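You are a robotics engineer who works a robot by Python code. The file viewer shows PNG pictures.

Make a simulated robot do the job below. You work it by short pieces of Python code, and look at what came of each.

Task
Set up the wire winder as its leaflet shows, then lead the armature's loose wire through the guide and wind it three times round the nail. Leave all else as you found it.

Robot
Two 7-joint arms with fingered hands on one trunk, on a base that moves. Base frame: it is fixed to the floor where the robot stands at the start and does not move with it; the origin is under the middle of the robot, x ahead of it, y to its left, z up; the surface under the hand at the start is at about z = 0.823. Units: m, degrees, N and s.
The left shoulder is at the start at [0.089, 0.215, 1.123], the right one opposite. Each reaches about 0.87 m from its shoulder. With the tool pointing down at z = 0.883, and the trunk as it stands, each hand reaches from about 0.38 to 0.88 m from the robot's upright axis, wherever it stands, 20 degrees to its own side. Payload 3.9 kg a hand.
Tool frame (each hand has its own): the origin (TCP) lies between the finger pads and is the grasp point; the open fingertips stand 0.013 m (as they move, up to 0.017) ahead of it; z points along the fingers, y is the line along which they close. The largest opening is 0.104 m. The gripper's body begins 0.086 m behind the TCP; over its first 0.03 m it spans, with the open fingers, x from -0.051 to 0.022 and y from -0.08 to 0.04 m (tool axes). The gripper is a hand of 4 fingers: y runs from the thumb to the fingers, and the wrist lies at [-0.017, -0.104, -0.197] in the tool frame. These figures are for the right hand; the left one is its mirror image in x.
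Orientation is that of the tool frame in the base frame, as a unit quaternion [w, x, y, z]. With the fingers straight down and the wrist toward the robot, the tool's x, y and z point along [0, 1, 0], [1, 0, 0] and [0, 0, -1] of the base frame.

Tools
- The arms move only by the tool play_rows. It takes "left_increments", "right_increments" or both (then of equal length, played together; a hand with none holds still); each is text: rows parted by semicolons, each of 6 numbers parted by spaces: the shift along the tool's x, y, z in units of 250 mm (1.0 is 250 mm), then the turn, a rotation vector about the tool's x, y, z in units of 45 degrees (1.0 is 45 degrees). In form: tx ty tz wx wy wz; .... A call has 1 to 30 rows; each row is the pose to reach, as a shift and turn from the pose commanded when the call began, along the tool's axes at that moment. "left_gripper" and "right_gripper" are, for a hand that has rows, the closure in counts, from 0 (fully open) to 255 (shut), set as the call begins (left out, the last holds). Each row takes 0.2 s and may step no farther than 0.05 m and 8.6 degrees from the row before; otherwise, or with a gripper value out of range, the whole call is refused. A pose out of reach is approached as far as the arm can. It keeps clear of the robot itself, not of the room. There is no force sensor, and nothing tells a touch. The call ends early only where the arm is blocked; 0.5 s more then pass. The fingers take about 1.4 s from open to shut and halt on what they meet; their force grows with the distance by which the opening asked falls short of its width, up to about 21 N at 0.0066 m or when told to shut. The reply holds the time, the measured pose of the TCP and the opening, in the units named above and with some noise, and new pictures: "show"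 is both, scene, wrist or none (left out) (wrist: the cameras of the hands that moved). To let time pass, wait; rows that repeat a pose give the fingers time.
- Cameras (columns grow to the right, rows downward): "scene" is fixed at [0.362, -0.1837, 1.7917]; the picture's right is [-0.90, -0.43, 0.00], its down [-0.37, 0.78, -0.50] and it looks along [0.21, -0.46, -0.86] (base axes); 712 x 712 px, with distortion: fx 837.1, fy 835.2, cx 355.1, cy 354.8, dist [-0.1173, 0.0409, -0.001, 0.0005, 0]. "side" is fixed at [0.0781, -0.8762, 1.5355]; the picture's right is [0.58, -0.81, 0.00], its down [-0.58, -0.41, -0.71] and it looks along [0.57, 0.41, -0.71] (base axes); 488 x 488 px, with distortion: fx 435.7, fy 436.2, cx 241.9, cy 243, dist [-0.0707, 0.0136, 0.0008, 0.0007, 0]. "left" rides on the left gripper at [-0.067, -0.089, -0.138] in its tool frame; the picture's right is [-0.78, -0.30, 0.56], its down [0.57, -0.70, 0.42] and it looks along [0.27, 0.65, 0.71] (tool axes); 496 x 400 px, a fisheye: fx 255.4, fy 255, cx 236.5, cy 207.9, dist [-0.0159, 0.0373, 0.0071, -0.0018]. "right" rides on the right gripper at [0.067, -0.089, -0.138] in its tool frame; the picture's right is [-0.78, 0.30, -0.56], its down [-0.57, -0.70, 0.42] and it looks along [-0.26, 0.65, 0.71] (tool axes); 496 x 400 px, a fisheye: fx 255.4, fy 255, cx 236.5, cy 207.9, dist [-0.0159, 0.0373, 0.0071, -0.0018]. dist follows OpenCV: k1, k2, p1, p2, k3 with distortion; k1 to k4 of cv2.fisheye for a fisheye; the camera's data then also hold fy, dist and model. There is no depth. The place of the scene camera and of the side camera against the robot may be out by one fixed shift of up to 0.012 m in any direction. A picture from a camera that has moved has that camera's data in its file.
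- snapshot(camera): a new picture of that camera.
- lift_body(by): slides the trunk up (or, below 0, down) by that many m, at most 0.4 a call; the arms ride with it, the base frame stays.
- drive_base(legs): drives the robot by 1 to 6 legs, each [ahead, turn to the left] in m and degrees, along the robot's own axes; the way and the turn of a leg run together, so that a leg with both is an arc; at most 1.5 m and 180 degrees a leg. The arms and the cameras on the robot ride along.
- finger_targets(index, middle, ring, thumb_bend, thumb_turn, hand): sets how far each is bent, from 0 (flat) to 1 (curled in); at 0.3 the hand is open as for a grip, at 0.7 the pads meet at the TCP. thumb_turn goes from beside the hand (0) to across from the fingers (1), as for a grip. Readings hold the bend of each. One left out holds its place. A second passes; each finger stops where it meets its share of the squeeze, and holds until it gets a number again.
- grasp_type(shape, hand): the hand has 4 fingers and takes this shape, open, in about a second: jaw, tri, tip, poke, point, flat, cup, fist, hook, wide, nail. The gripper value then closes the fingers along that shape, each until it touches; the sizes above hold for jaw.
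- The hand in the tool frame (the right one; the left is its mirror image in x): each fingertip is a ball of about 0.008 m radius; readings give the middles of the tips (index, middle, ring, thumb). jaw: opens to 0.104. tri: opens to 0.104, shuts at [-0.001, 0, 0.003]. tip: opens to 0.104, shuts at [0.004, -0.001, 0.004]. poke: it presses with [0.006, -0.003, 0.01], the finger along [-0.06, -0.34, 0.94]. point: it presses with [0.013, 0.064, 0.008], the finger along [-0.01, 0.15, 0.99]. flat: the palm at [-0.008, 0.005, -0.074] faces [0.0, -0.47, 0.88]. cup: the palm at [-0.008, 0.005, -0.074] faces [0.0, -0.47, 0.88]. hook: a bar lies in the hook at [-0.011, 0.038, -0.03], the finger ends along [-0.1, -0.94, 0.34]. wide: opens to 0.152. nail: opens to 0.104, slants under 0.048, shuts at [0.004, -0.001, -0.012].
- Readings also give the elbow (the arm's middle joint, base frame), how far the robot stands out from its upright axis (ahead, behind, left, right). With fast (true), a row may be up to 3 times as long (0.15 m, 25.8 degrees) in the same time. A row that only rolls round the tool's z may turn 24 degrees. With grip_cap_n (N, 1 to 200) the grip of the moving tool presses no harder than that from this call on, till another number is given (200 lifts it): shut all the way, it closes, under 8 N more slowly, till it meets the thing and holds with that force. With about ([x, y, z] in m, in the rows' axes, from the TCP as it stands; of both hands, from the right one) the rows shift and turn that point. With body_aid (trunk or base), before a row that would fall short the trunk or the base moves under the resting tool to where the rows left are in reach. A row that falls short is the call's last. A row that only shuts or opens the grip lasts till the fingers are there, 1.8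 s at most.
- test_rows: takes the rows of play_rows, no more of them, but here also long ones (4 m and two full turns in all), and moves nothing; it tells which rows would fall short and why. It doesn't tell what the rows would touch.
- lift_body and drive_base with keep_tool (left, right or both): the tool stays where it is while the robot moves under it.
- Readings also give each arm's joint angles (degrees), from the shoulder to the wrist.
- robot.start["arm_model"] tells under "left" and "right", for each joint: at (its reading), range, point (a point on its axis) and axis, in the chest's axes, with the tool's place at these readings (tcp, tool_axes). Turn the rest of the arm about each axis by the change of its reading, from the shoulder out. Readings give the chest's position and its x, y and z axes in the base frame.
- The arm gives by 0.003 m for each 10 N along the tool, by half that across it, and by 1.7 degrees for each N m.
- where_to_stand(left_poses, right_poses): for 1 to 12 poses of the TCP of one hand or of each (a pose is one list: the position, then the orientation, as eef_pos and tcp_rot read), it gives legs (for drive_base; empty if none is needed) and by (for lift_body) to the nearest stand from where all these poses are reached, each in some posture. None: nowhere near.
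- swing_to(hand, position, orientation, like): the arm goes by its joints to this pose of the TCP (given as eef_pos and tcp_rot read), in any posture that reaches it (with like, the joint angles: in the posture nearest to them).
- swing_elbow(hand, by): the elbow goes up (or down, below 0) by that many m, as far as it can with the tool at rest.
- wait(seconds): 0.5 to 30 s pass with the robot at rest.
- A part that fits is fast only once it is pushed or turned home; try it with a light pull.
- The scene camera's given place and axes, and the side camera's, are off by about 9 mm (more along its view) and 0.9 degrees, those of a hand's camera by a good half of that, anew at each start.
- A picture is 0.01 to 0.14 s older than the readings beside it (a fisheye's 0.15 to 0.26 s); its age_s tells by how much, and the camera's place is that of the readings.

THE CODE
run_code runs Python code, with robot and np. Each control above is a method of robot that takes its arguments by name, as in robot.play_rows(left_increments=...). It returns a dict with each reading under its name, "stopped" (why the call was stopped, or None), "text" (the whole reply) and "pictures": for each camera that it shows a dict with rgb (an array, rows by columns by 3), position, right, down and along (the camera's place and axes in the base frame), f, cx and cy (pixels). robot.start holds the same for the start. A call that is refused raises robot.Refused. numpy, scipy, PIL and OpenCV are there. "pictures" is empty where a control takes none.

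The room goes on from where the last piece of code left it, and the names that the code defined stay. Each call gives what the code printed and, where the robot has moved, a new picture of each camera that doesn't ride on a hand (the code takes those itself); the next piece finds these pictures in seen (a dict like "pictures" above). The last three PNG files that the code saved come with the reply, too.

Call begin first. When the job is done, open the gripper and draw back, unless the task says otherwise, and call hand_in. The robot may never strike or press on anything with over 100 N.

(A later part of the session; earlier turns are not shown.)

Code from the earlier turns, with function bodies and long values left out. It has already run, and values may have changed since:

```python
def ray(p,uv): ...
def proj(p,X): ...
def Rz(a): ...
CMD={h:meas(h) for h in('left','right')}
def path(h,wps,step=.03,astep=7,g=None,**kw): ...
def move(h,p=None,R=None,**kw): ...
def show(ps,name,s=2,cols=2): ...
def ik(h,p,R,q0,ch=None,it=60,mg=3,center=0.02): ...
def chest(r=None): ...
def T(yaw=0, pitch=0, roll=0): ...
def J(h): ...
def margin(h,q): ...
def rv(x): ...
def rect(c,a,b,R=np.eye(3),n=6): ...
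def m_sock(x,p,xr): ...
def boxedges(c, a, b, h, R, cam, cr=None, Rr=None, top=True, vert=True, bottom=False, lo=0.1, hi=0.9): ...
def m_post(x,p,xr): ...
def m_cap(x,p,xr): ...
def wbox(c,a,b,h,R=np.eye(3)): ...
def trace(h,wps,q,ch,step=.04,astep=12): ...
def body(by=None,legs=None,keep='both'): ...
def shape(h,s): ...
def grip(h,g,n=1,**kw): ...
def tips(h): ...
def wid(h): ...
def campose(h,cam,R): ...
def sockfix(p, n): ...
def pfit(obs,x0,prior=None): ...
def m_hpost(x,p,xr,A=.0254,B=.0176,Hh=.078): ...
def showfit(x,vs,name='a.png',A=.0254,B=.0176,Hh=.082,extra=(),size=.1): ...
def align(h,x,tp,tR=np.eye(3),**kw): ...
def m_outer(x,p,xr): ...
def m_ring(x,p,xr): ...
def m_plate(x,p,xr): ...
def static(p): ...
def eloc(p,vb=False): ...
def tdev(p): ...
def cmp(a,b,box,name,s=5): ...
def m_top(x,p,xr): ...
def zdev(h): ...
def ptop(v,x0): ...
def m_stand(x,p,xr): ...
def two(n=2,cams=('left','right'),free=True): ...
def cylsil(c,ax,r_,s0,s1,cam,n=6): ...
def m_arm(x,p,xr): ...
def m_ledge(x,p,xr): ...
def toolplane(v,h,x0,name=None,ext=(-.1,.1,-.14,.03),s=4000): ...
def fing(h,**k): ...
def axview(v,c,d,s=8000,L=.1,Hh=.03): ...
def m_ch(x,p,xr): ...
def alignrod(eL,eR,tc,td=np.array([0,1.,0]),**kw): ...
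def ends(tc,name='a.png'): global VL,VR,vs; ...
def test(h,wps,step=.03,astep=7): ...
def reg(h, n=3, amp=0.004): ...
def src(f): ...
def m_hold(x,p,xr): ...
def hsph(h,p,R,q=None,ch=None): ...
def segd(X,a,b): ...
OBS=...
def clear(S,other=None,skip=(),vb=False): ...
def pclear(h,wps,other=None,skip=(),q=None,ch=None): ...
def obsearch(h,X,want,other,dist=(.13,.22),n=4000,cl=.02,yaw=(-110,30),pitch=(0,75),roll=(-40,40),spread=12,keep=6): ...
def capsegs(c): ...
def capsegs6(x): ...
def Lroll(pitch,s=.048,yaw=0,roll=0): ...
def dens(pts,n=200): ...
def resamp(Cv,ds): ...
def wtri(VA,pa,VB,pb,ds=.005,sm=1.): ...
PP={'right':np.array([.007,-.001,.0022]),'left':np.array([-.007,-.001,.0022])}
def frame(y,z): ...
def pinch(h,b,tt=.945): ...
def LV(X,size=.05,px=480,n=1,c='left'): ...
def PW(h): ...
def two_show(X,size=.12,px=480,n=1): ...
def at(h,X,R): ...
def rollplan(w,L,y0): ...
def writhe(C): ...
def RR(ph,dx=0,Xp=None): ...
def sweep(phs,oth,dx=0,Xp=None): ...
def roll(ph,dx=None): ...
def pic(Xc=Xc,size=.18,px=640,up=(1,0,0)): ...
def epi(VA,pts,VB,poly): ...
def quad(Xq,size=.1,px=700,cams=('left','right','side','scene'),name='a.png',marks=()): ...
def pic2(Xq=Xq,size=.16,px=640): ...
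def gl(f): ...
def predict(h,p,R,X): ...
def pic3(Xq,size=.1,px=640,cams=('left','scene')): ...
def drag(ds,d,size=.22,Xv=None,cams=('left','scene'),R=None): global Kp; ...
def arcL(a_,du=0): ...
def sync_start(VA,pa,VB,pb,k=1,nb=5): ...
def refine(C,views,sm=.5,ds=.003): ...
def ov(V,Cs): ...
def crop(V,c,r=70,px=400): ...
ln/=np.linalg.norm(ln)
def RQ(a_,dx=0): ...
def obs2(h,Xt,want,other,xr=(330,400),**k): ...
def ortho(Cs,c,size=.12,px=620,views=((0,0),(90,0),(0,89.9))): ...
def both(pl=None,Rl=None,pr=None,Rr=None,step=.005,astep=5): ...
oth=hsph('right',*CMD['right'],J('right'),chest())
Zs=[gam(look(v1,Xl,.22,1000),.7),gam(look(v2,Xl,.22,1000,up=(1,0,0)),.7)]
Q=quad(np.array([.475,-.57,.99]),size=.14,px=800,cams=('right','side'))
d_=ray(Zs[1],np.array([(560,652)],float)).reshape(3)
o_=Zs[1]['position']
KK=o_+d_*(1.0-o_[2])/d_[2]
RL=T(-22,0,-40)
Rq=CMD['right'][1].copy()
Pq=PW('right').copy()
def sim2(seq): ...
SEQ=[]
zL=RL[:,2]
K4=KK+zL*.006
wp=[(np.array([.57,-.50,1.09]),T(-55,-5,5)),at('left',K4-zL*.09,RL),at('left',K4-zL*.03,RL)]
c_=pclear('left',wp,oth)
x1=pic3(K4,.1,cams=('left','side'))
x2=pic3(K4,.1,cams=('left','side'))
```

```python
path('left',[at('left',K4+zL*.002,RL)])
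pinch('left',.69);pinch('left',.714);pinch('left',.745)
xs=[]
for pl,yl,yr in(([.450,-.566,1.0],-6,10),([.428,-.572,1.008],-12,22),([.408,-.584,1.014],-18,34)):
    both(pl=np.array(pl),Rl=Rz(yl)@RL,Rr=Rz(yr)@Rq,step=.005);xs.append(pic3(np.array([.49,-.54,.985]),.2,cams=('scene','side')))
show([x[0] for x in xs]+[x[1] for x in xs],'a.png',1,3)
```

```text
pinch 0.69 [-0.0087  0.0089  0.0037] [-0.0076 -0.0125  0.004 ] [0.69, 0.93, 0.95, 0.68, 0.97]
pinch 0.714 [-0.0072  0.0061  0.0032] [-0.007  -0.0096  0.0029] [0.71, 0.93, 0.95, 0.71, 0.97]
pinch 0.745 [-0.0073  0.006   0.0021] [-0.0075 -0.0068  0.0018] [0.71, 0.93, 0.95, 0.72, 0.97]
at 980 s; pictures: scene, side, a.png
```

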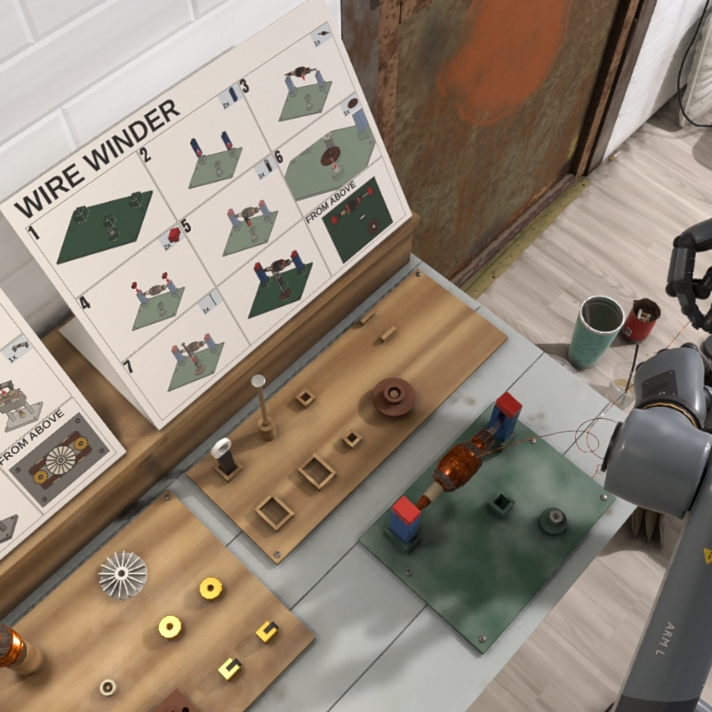

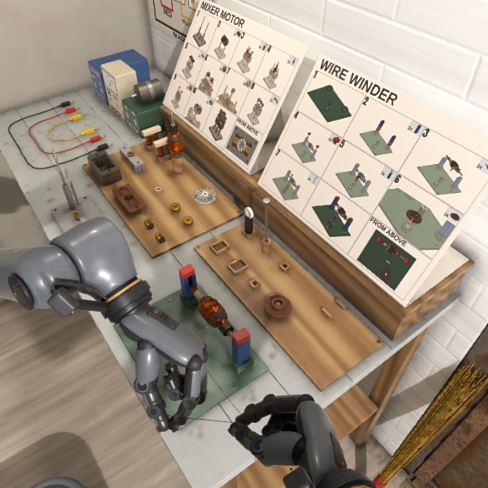

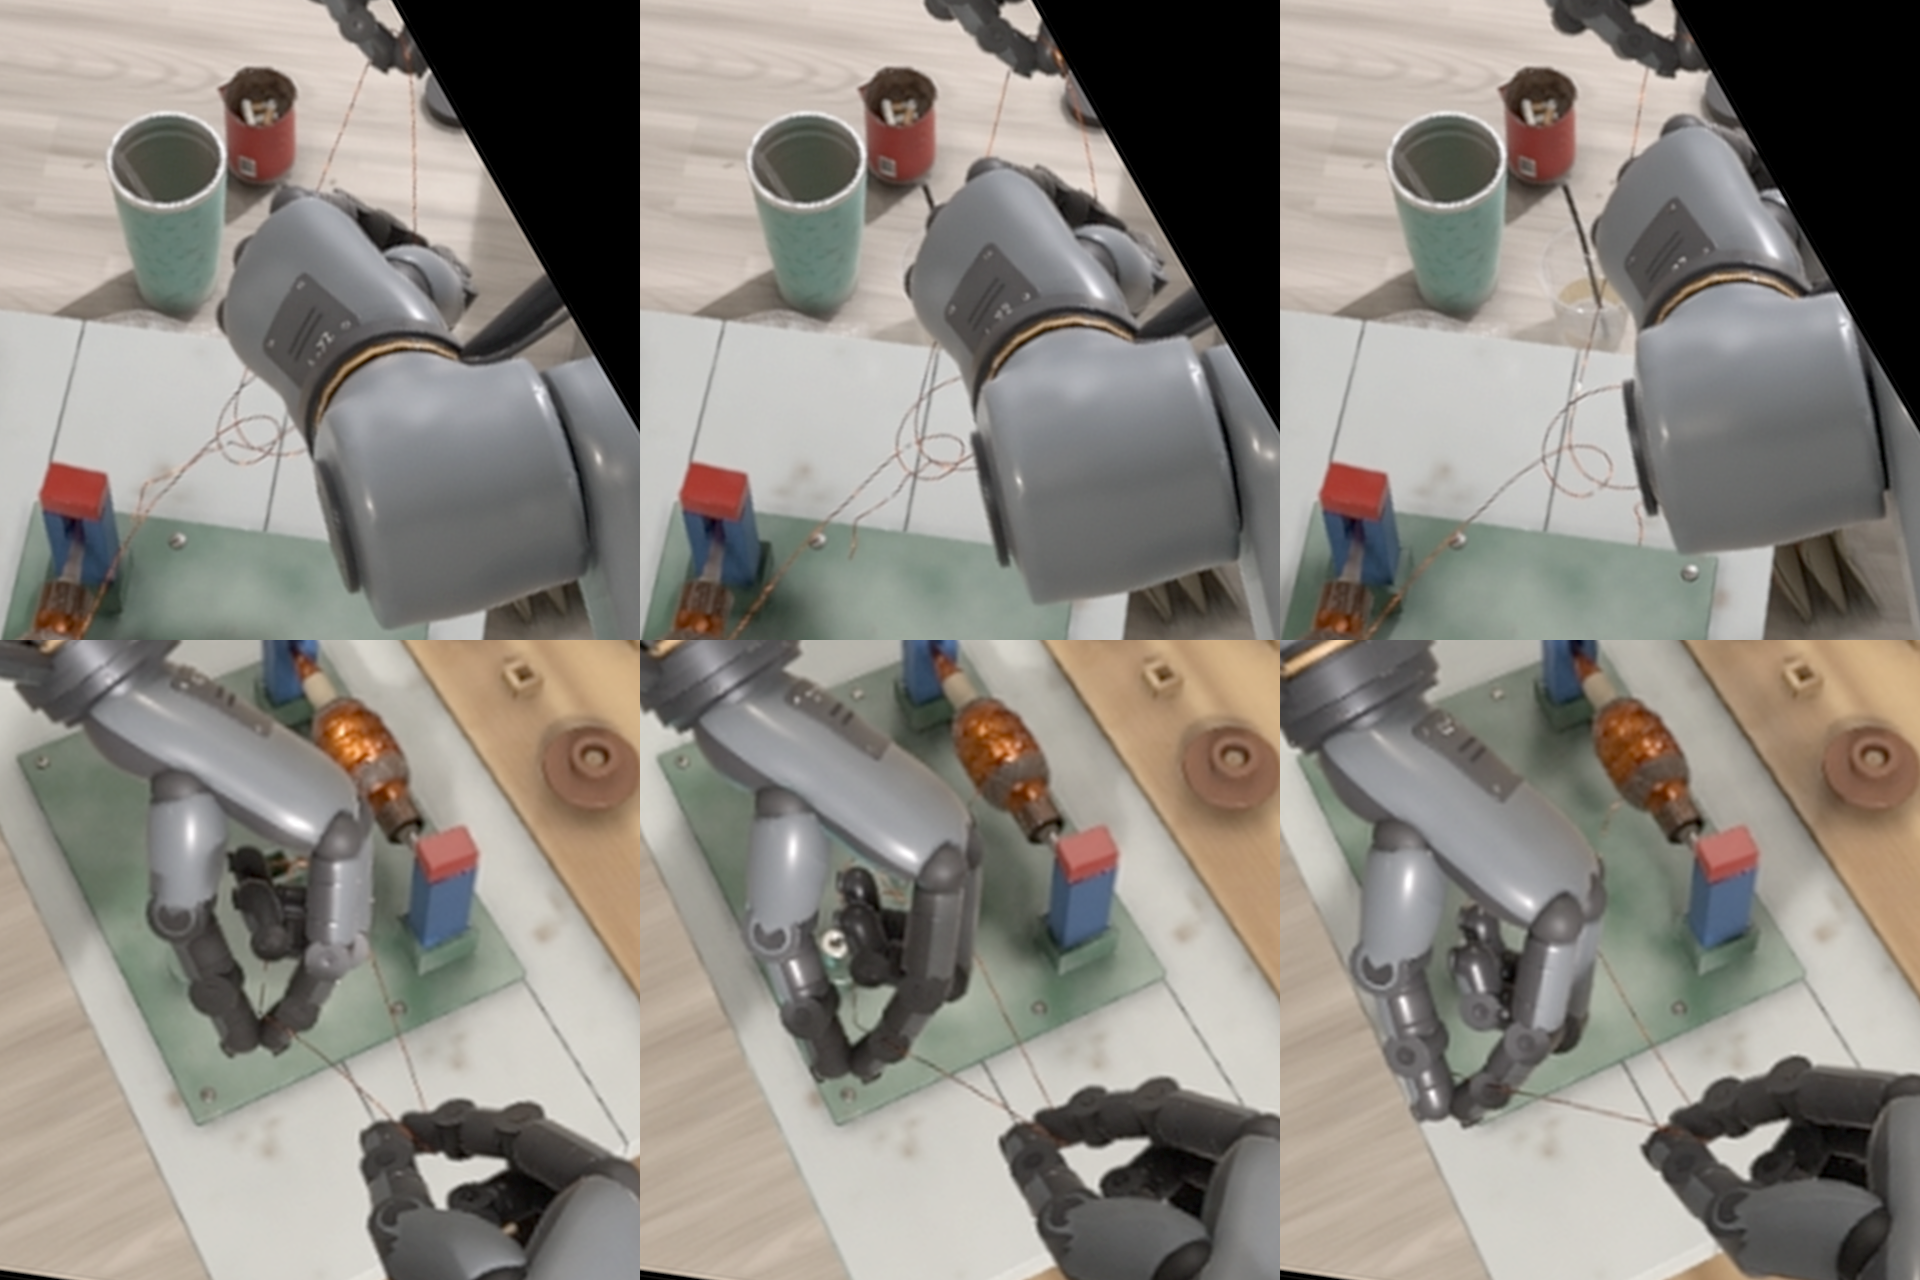

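```python
Q=quad(np.array([.46,-.54,.975]),size=.2,px=900,cams=('right','left'))
```

```text
at 980 s; pictures: a.png
```

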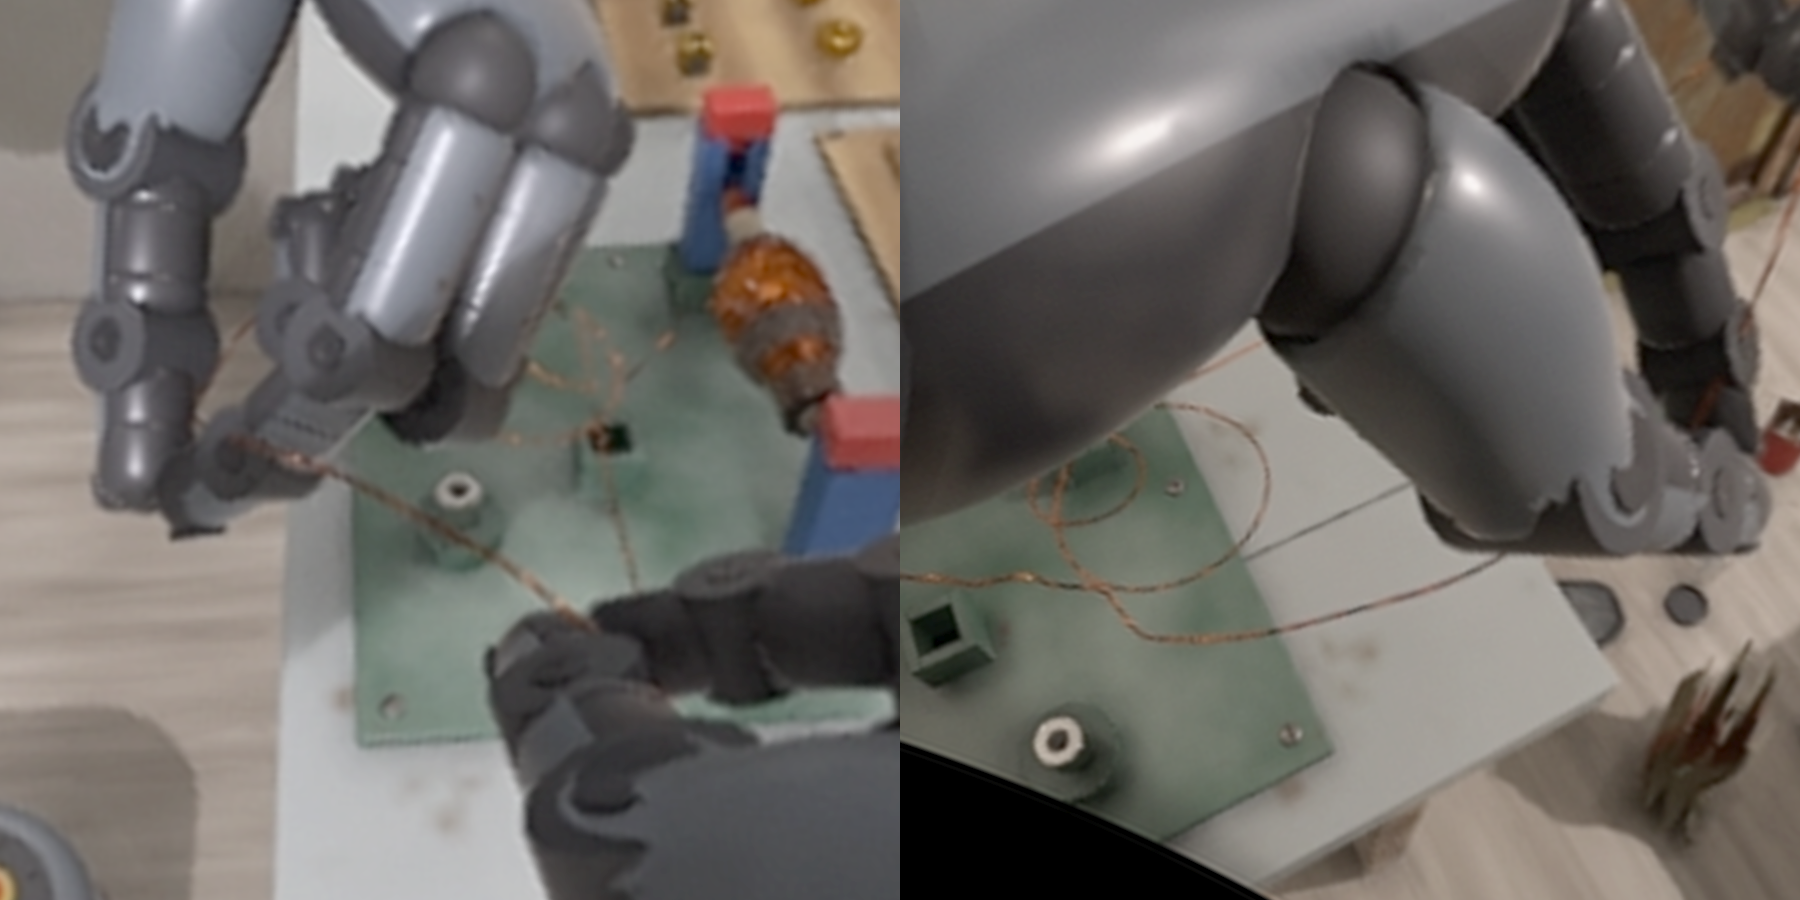

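```python
print(CMD['right'][1].round(2),CMD['left'][1].round(2),PW('left'),PW('right'))
Pl=PW('left').copy();Pr=PW('right').copy();Rr_=CMD['right'][1].copy();Rl_=CMD['left'][1].copy()
dleg=(Pl-Pr)/np.linalg.norm(Pl-Pr);print(dleg,Rr_.T@dleg)
for yr,rr in((0,0),(20,0),(20,-25),(35,-25),(10,-45)):
    print(yr,rr,(( Rz(yr)@rv(ln*np.radians(rr))@Rr_).T@dleg).round(2))
    sim2([(at('left',Pl,Rl_),at('right',Pr+dleg*s_,Rz(yr)@rv(ln*np.radians(rr))@Rr_)) for s_ in(.02,.04)])
Q=quad((Pl+Pr)/2,size=.14,px=800,cams=('side','left'),marks=[Pl,Pr])
```

```text
[[-0.18  0.87 -0.46]
 [ 0.58  0.47  0.66]
 [ 0.79 -0.15 -0.59]] [[ 0.49  0.77 -0.41]
 [ 0.59 -0.64 -0.49]
 [-0.64 -0.   -0.77]] [ 0.408 -0.584  1.014] [ 0.474 -0.64   1.035]
[-0.741   0.6287 -0.2358] [ 0.3137 -0.317   0.895 ]
0 0 [ 0.31 -0.32  0.9 ]
0.0 other 0.166 bench [ 37.  19. -48. 114.  52. -64.  47.] 30 0.0 [ 10.  52.   4. 108. 105. -83.  17.] 32 0.0
-0.012 other 0.161 postR [ 39.  22. -50. 114.  53. -61.  49.] 30 0.0 [  7.  56.   2. 112. 107. -78.  18.] 32 0.0
20 0 [0.39 0.01 0.92]
-0.001 other 0.154 postR [ 37.  19. -48. 114.  52. -64.  47.] 30 0.0 [ 26.  56. -11.  93. 116. -93.   1.] 22 0.0
-0.014 other 0.149 postR [ 39.  22. -50. 114.  53. -61.  49.] 30 0.0 [ 24.  60. -13.  98. 119. -88.   2.] 27 0.0
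20 -25 [0.66 0.15 0.74]
-0.002 other 0.16 postR [ 37.  19. -48. 114.  52. -64.  47.] 30 0.0 [ 25.  58.  -9. 100. 112. -90. -17.] 25 0.0
-0.02 other 0.155 postR [ 39.  22. -50. 114.  53. -61.  49.] 30 0.0 [ 23.  62. -12. 105. 115. -85. -17.] 30 0.0
35 -25 [0.59 0.4  0.71]
-0.009 other 0.155 postR [ 37.  19. -48. 114.  52. -64.  47.] 30 0.0 [ 36.  58. -21.  92. 118. -98. -29.] 17 0.0
-0.028 other 0.151 postR [ 39.  22. -50. 114.  53. -61.  49.] 30 0.0 [ 36.  63. -25.  96. 122. -92. -29.] 23 0.0
10 -45 [0.83 0.15 0.54]
-0.001 other 0.169 postR [ 37.  19. -48. 114.  52. -64.  47.] 30 0.0 [ 15.  57.  -1. 113. 102. -83. -23.] 31 0.0
-0.02 other 0.165 postR [ 39.  22. -50. 114.  53. -61.  49.] 30 0.0 [ 13.  62.  -3. 117. 105. -77. -22.] 27 0.0
at 980 s; pictures: a.png
```

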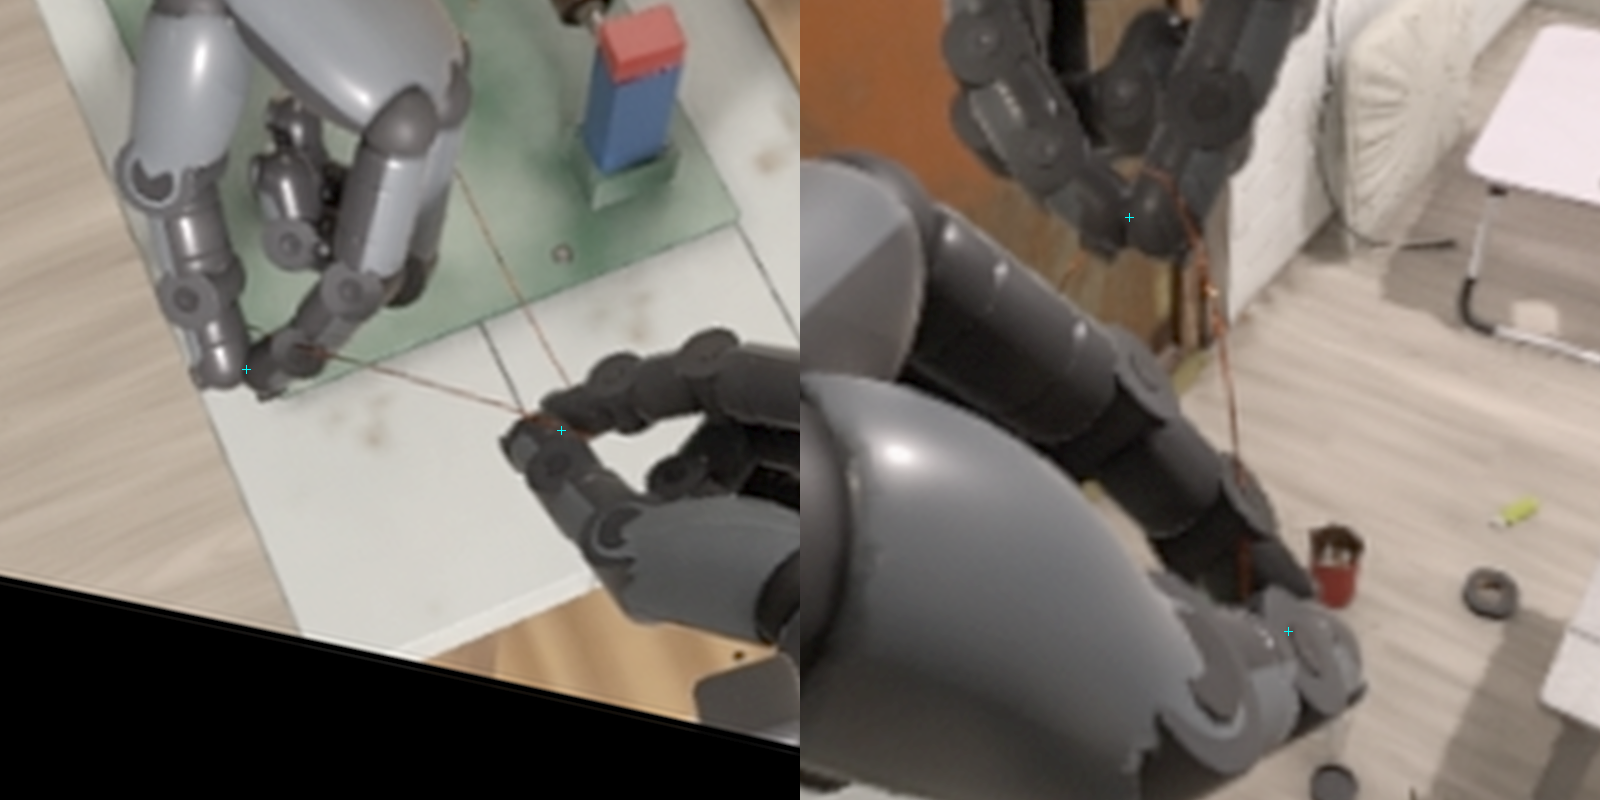

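```python
import inspect
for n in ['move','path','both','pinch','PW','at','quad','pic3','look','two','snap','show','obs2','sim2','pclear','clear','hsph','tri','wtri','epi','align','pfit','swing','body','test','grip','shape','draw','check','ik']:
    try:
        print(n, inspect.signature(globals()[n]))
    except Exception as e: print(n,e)
print(OBS.keys())
print(PP)
V=two('all') if False else None
```

```text
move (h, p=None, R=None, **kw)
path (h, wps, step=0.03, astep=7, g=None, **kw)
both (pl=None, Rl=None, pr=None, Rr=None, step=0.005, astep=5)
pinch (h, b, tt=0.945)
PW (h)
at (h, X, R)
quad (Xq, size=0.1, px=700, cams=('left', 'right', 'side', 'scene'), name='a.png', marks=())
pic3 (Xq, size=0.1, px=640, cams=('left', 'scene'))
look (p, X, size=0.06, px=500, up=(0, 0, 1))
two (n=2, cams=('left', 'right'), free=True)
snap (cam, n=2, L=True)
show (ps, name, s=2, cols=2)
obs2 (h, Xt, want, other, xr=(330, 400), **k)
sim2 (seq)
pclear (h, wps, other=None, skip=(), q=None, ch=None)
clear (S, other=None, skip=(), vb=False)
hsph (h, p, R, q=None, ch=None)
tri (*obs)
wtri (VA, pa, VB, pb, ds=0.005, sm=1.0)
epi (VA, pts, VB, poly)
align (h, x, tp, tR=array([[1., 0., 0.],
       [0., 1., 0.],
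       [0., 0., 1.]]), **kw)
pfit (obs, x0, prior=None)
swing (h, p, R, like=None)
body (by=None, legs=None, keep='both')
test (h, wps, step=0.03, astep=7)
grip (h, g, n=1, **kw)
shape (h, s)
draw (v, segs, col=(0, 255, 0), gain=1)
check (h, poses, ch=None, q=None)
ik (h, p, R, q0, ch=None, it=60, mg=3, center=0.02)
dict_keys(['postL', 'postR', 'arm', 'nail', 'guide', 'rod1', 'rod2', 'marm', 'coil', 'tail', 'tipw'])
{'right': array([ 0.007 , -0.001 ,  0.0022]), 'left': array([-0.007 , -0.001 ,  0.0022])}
at 980 s; pictures: none, as the robot has not moved
```

```python
Vq=quad((PW('left')+PW('right'))/2,size=0.3,px=800)
print(PW('left'),PW('right'))
print({k:(type(v), np.array(v).shape if not isinstance(v,(tuple,list)) else len(v)) for k,v in OBS.items()})
print(OBS)
```

```text
[ 0.408 -0.584  1.014] [ 0.474 -0.64   1.035]
{'postL': (<class 'tuple'>, 3), 'postR': (<class 'tuple'>, 3), 'arm': (<class 'tuple'>, 3), 'nail': (<class 'tuple'>, 3), 'guide': (<class 'tuple'>, 3), 'rod1': (<class 'tuple'>, 3), 'rod2': (<class 'tuple'>, 3), 'marm': (<class 'tuple'>, 3), 'coil': (<class 'tuple'>, 3), 'tail': (<class 'tuple'>, 3), 'tipw': (<class 'tuple'>, 3)}
{'postL': ([0.586, -0.3087, 0.83], [0.586, -0.3087, 0.912], 0.017), 'postR': ([0.586, -0.4827, 0.83], [0.586, -0.4827, 0.912], 0.017), 'arm': ([0.586, -0.44, 0.8895], [0.586, -0.35, 0.8895], 0.02), 'nail': ([0.7855, -0.2898, 0.83], [0.7855, -0.2898, 0.975], 0.008), 'guide': ([0.791, -0.226, 0.83], [0.791, -0.226, 0.9], 0.013), 'rod1': ([0.49, 0.013, 0.83], [0.49, 0.013, 1.0], 0.008), 'rod2': ([0.49, 0.1, 0.83], [0.49, 0.1, 1.0], 0.008), 'marm': ([0.78, 0.08, 0.83], [0.78, 0.08, 1.0], 0.022), 'coil': ([0.52, -0.51, 0.975], [0.505, -0.535, 0.985], 0.04), 'tail': ([0.5, -0.55, 1.0], [0.475, -0.62, 1.03], 0.03), 'tipw': ([0.53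, -0.5, 0.965], [0.55, -0.44, 0.95], 0.015)}
at 980 s; pictures: a.png
```

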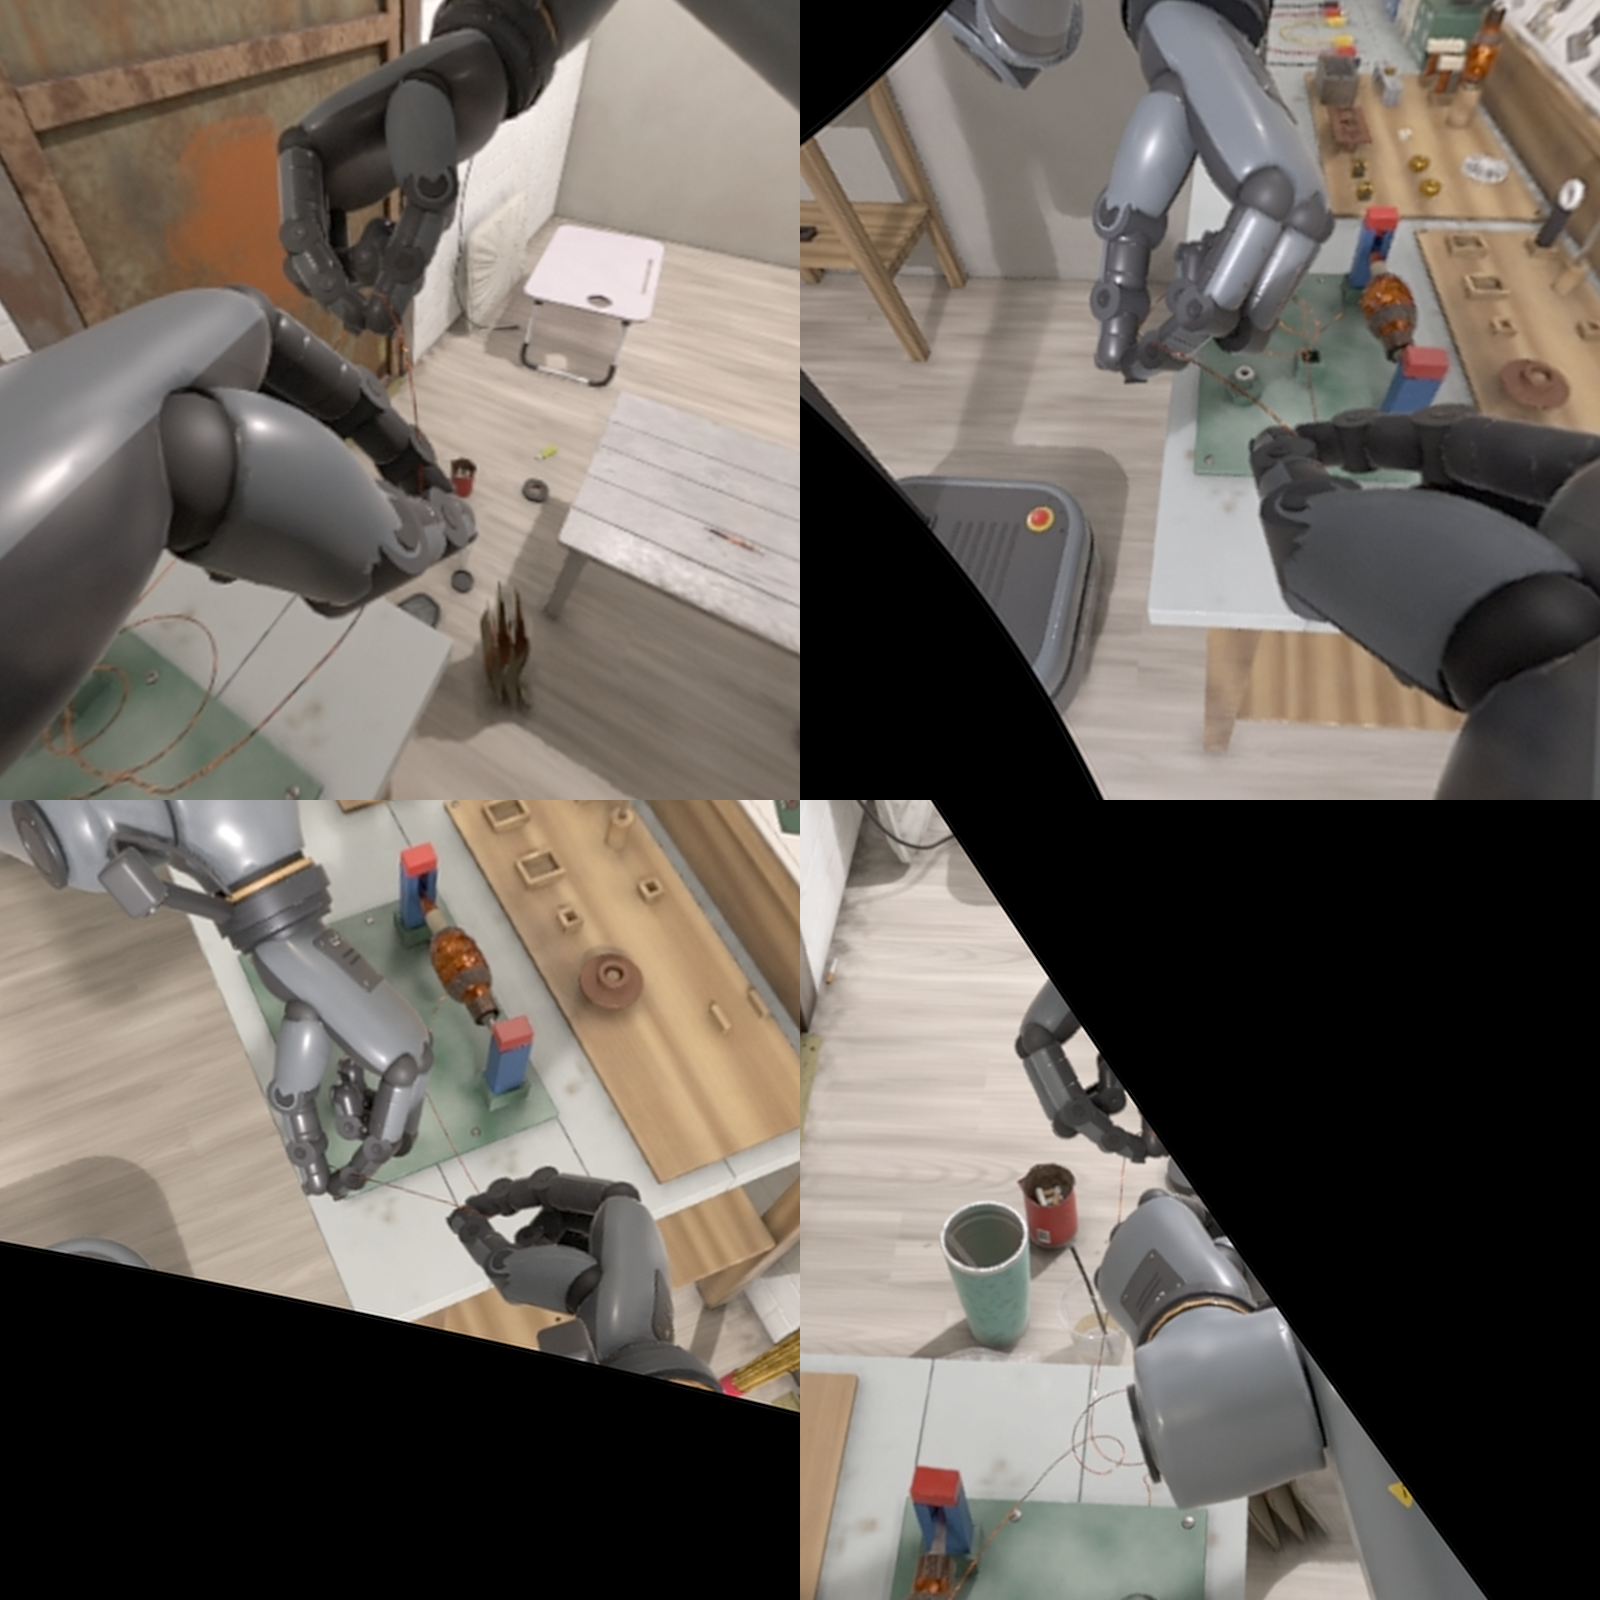

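```python
print(type(Vq), list(Vq.keys()) if isinstance(Vq,dict) else len(Vq))
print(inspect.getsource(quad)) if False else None
Vq=quad(np.array([0.47,-0.50,0.97]),size=0.22,px=900)
```

```text
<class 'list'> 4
at 980 s; pictures: a.png
```

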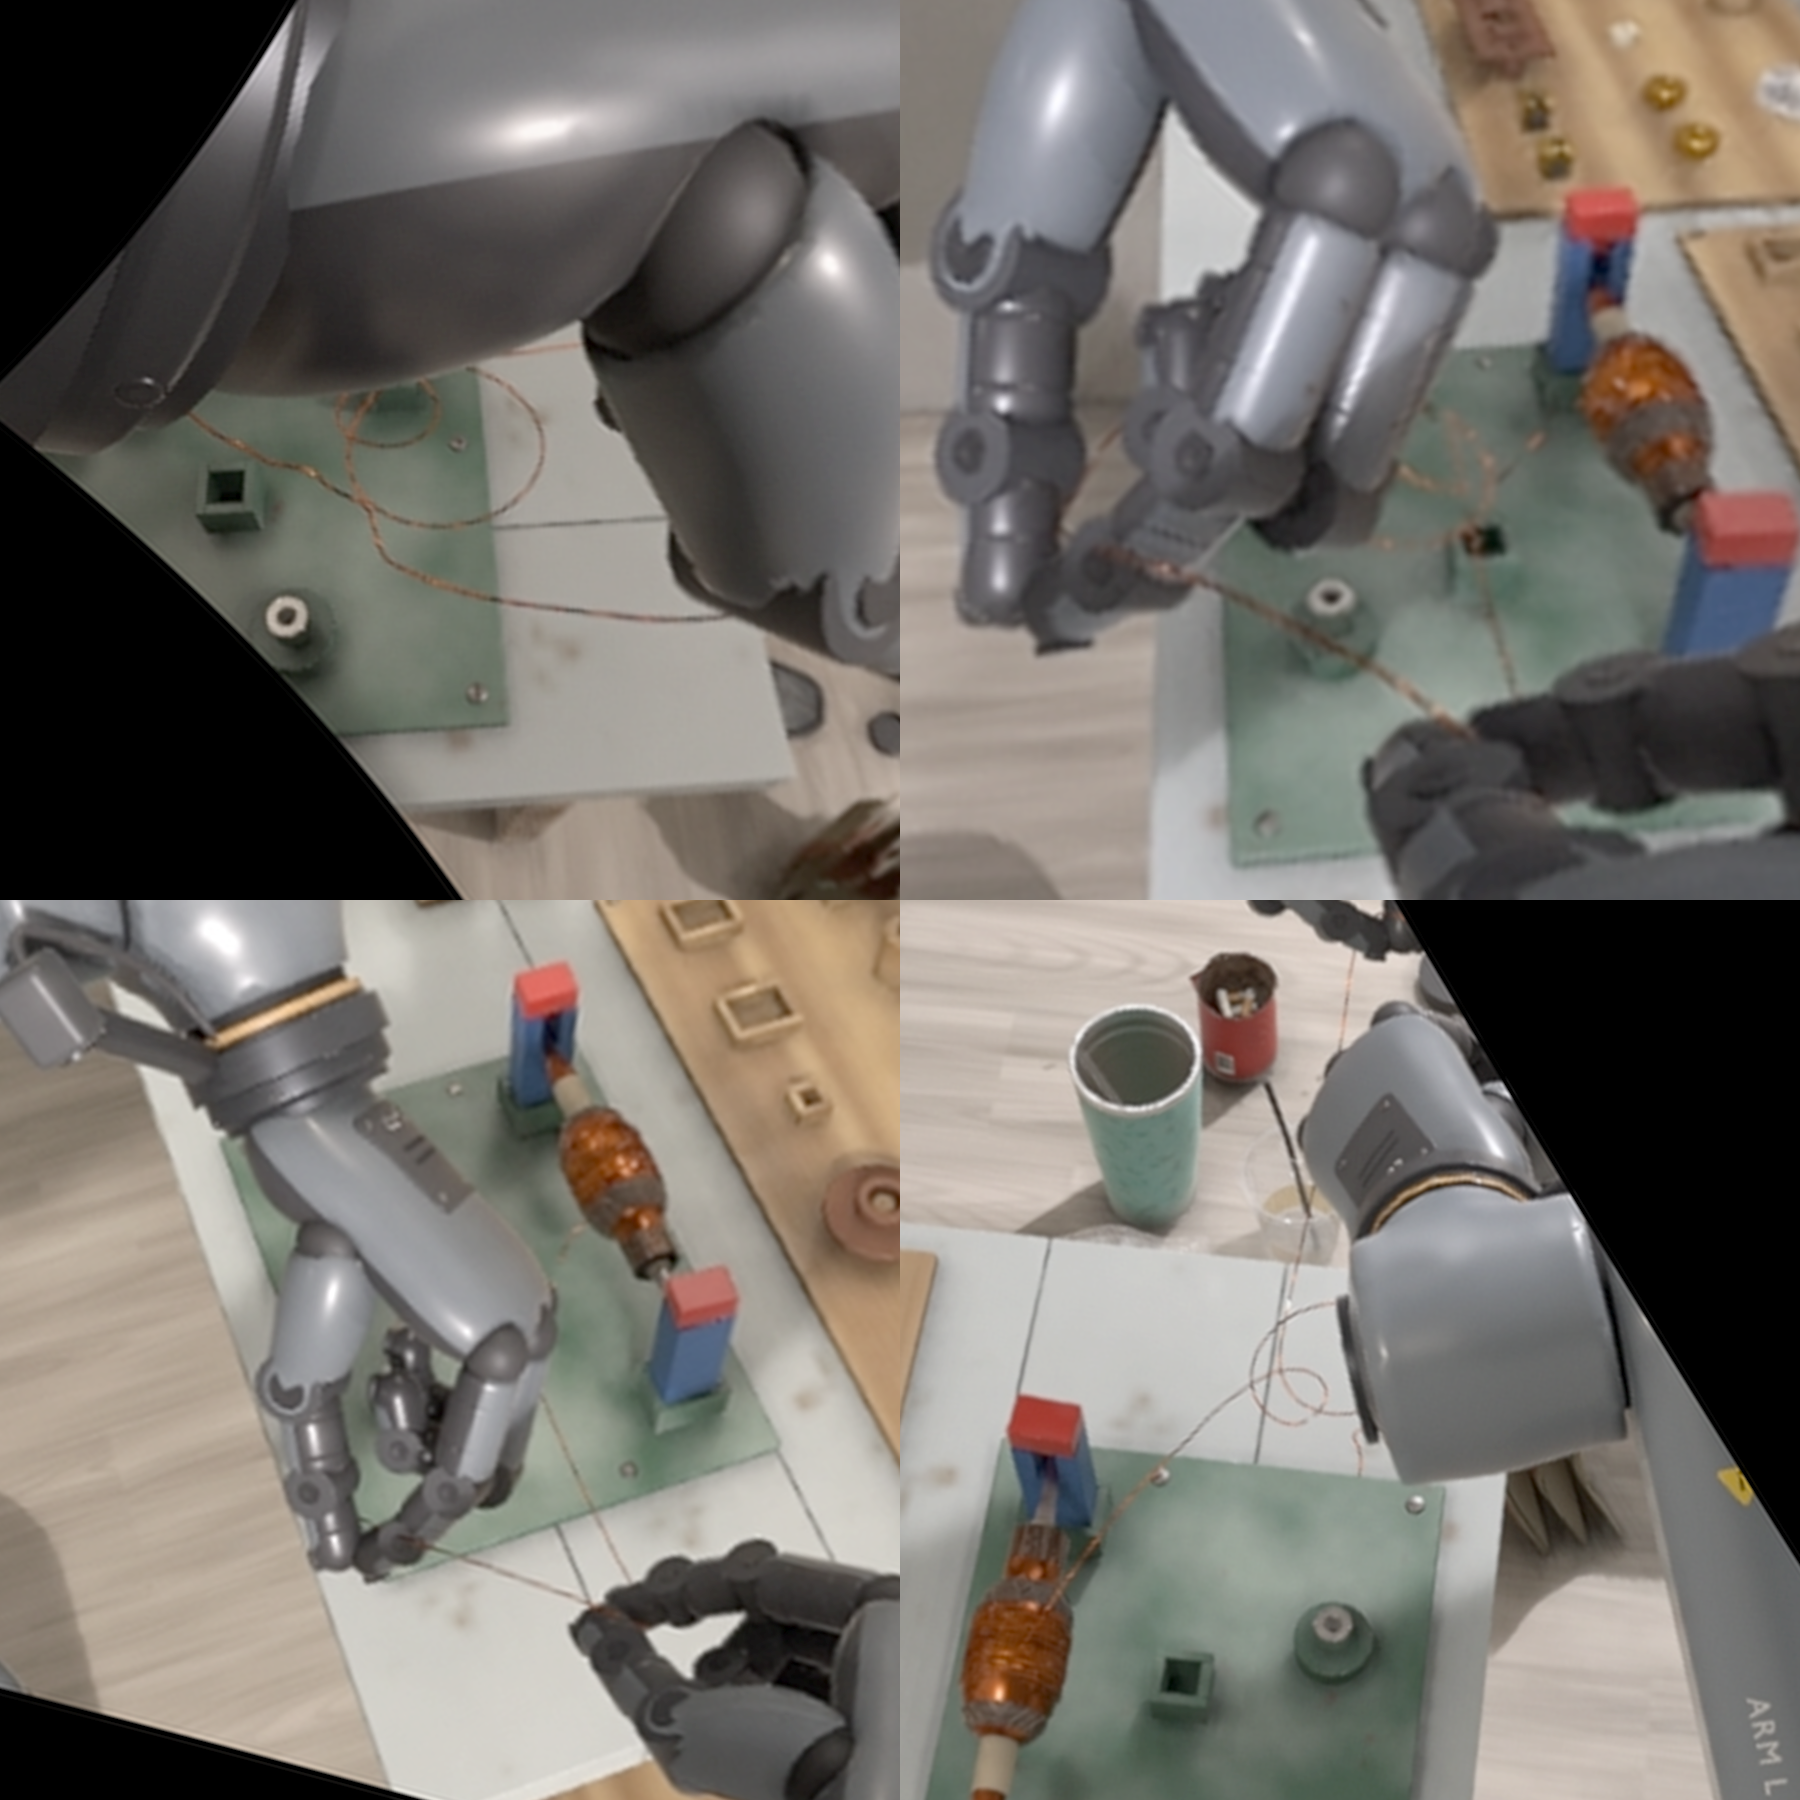

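```python
pl=PW('left');pr=PW('right')
d=np.array([0.008,0.012,-0.004])
both(pl=pl+d*0.5,pr=pr+d+np.array([-0.005,0.004,0]))
pinch('right',.70);pinch('right',.66);pinch('right',.62)
Vq=quad(PW('right'),size=0.16,px=700)
print(tips('right'))
```

```text
pinch 0.7 [0.0079 0.0068 0.0041] [ 0.0071 -0.0104  0.0025] [0.71, 0.93, 0.95, 0.69, 0.97]
pinch 0.66 [0.0079 0.0133 0.0046] [ 0.0068 -0.0146  0.0031] [0.66, 0.93, 0.95, 0.65, 0.97]
pinch 0.62 [0.0081 0.0181 0.0041] [ 0.0069 -0.02    0.0031] [0.62, 0.93, 0.95, 0.61, 0.96]
[[ 0.0081  0.0181  0.0041]
 [-0.0109 -0.0029 -0.0463]
 [-0.03   -0.0064 -0.0545]
 [ 0.0069 -0.02    0.0031]]
at 984 s; pictures: scene, side, a.png
```

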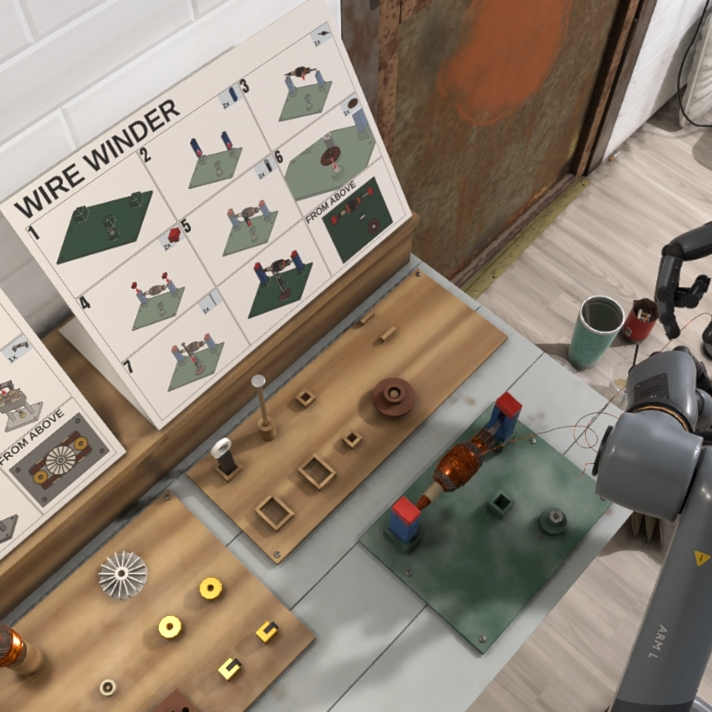

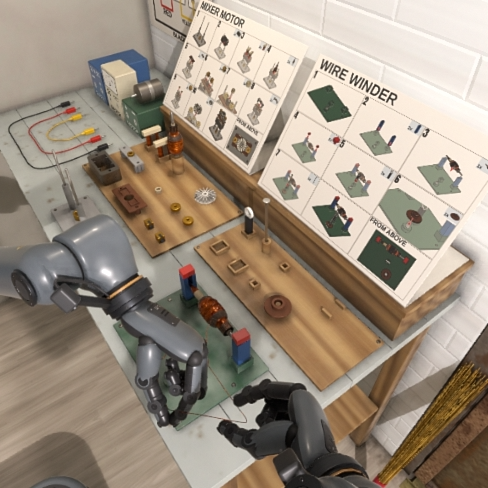

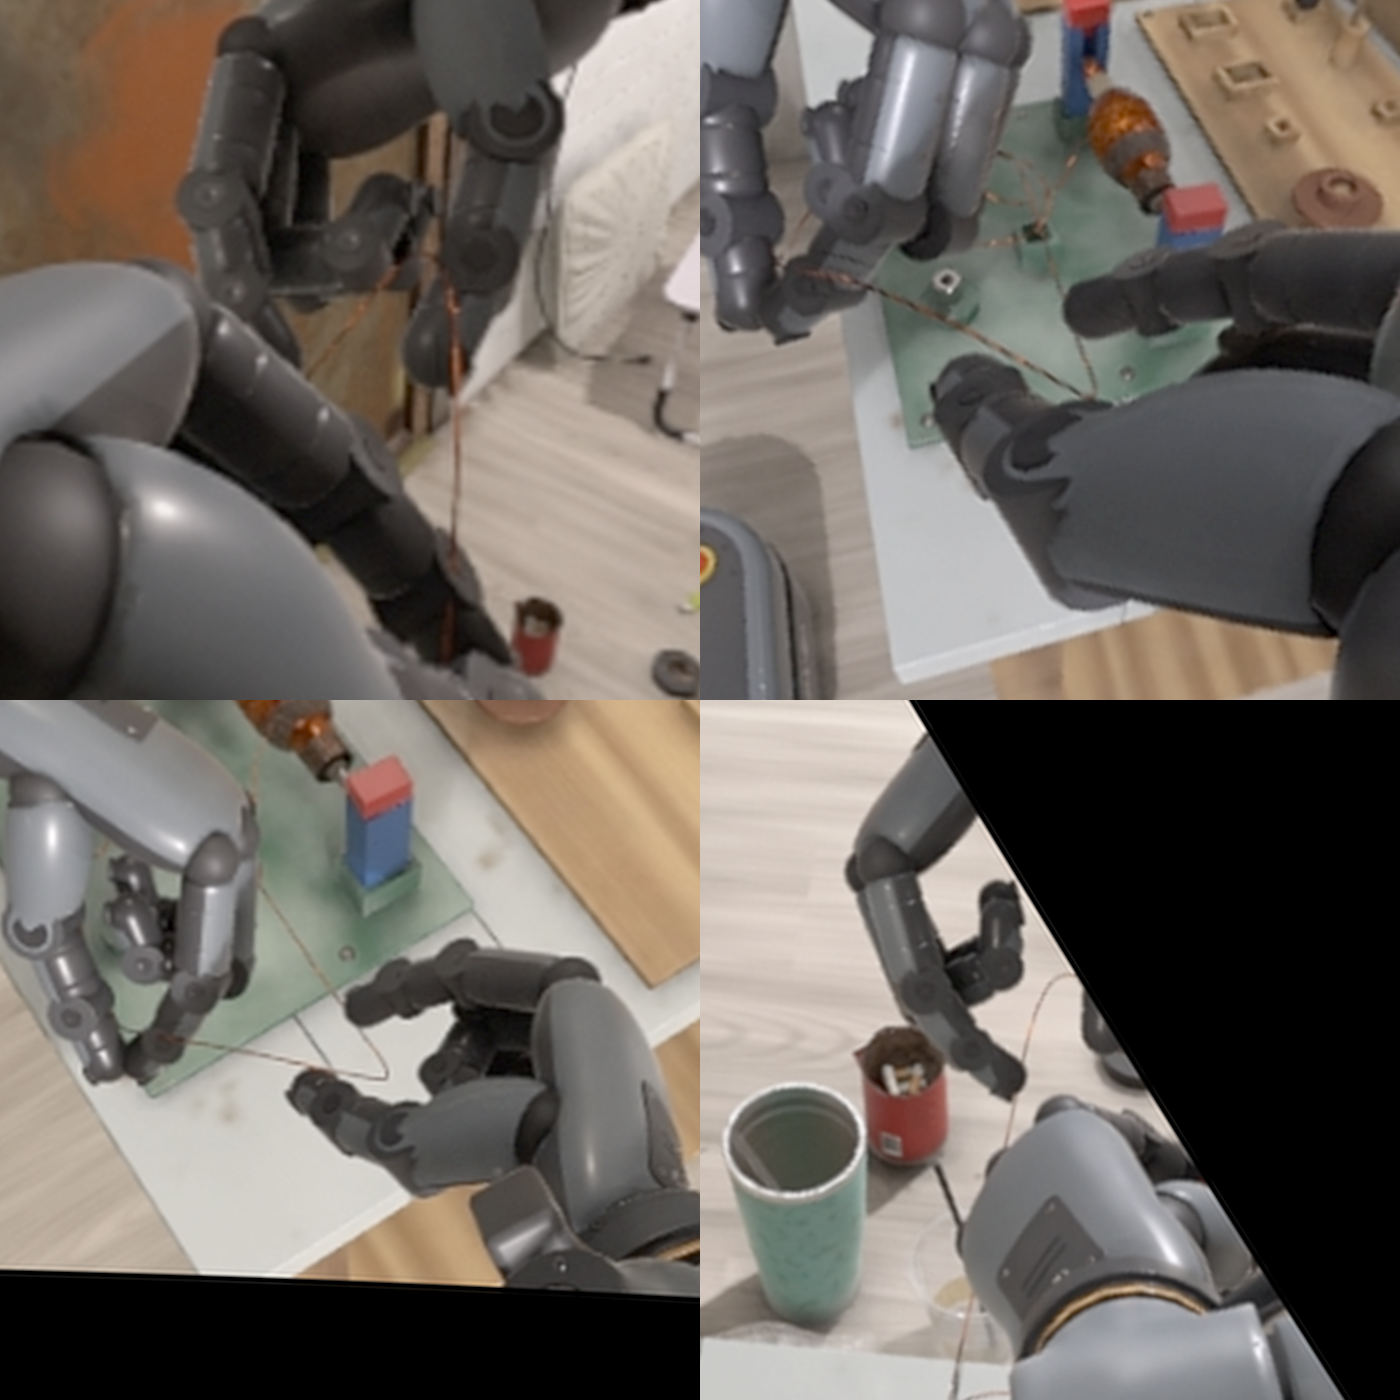

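```python
print(CMD['right'])
p,R=CMD['right']
move('right',p-R[:,2]*0.07+R[:,1]*0.004,R,step=0.01)
Vq=quad(np.array([0.46,-0.61,1.02]),size=0.2,px=800)
```

```text
(array([ 0.4801, -0.6291,  1.0266]), array([[-0.1792,  0.8715, -0.4564],
       [ 0.5846,  0.4675,  0.6632],
       [ 0.7913, -0.148 , -0.5932]]))
at 986 s; pictures: scene, side, a.png
```

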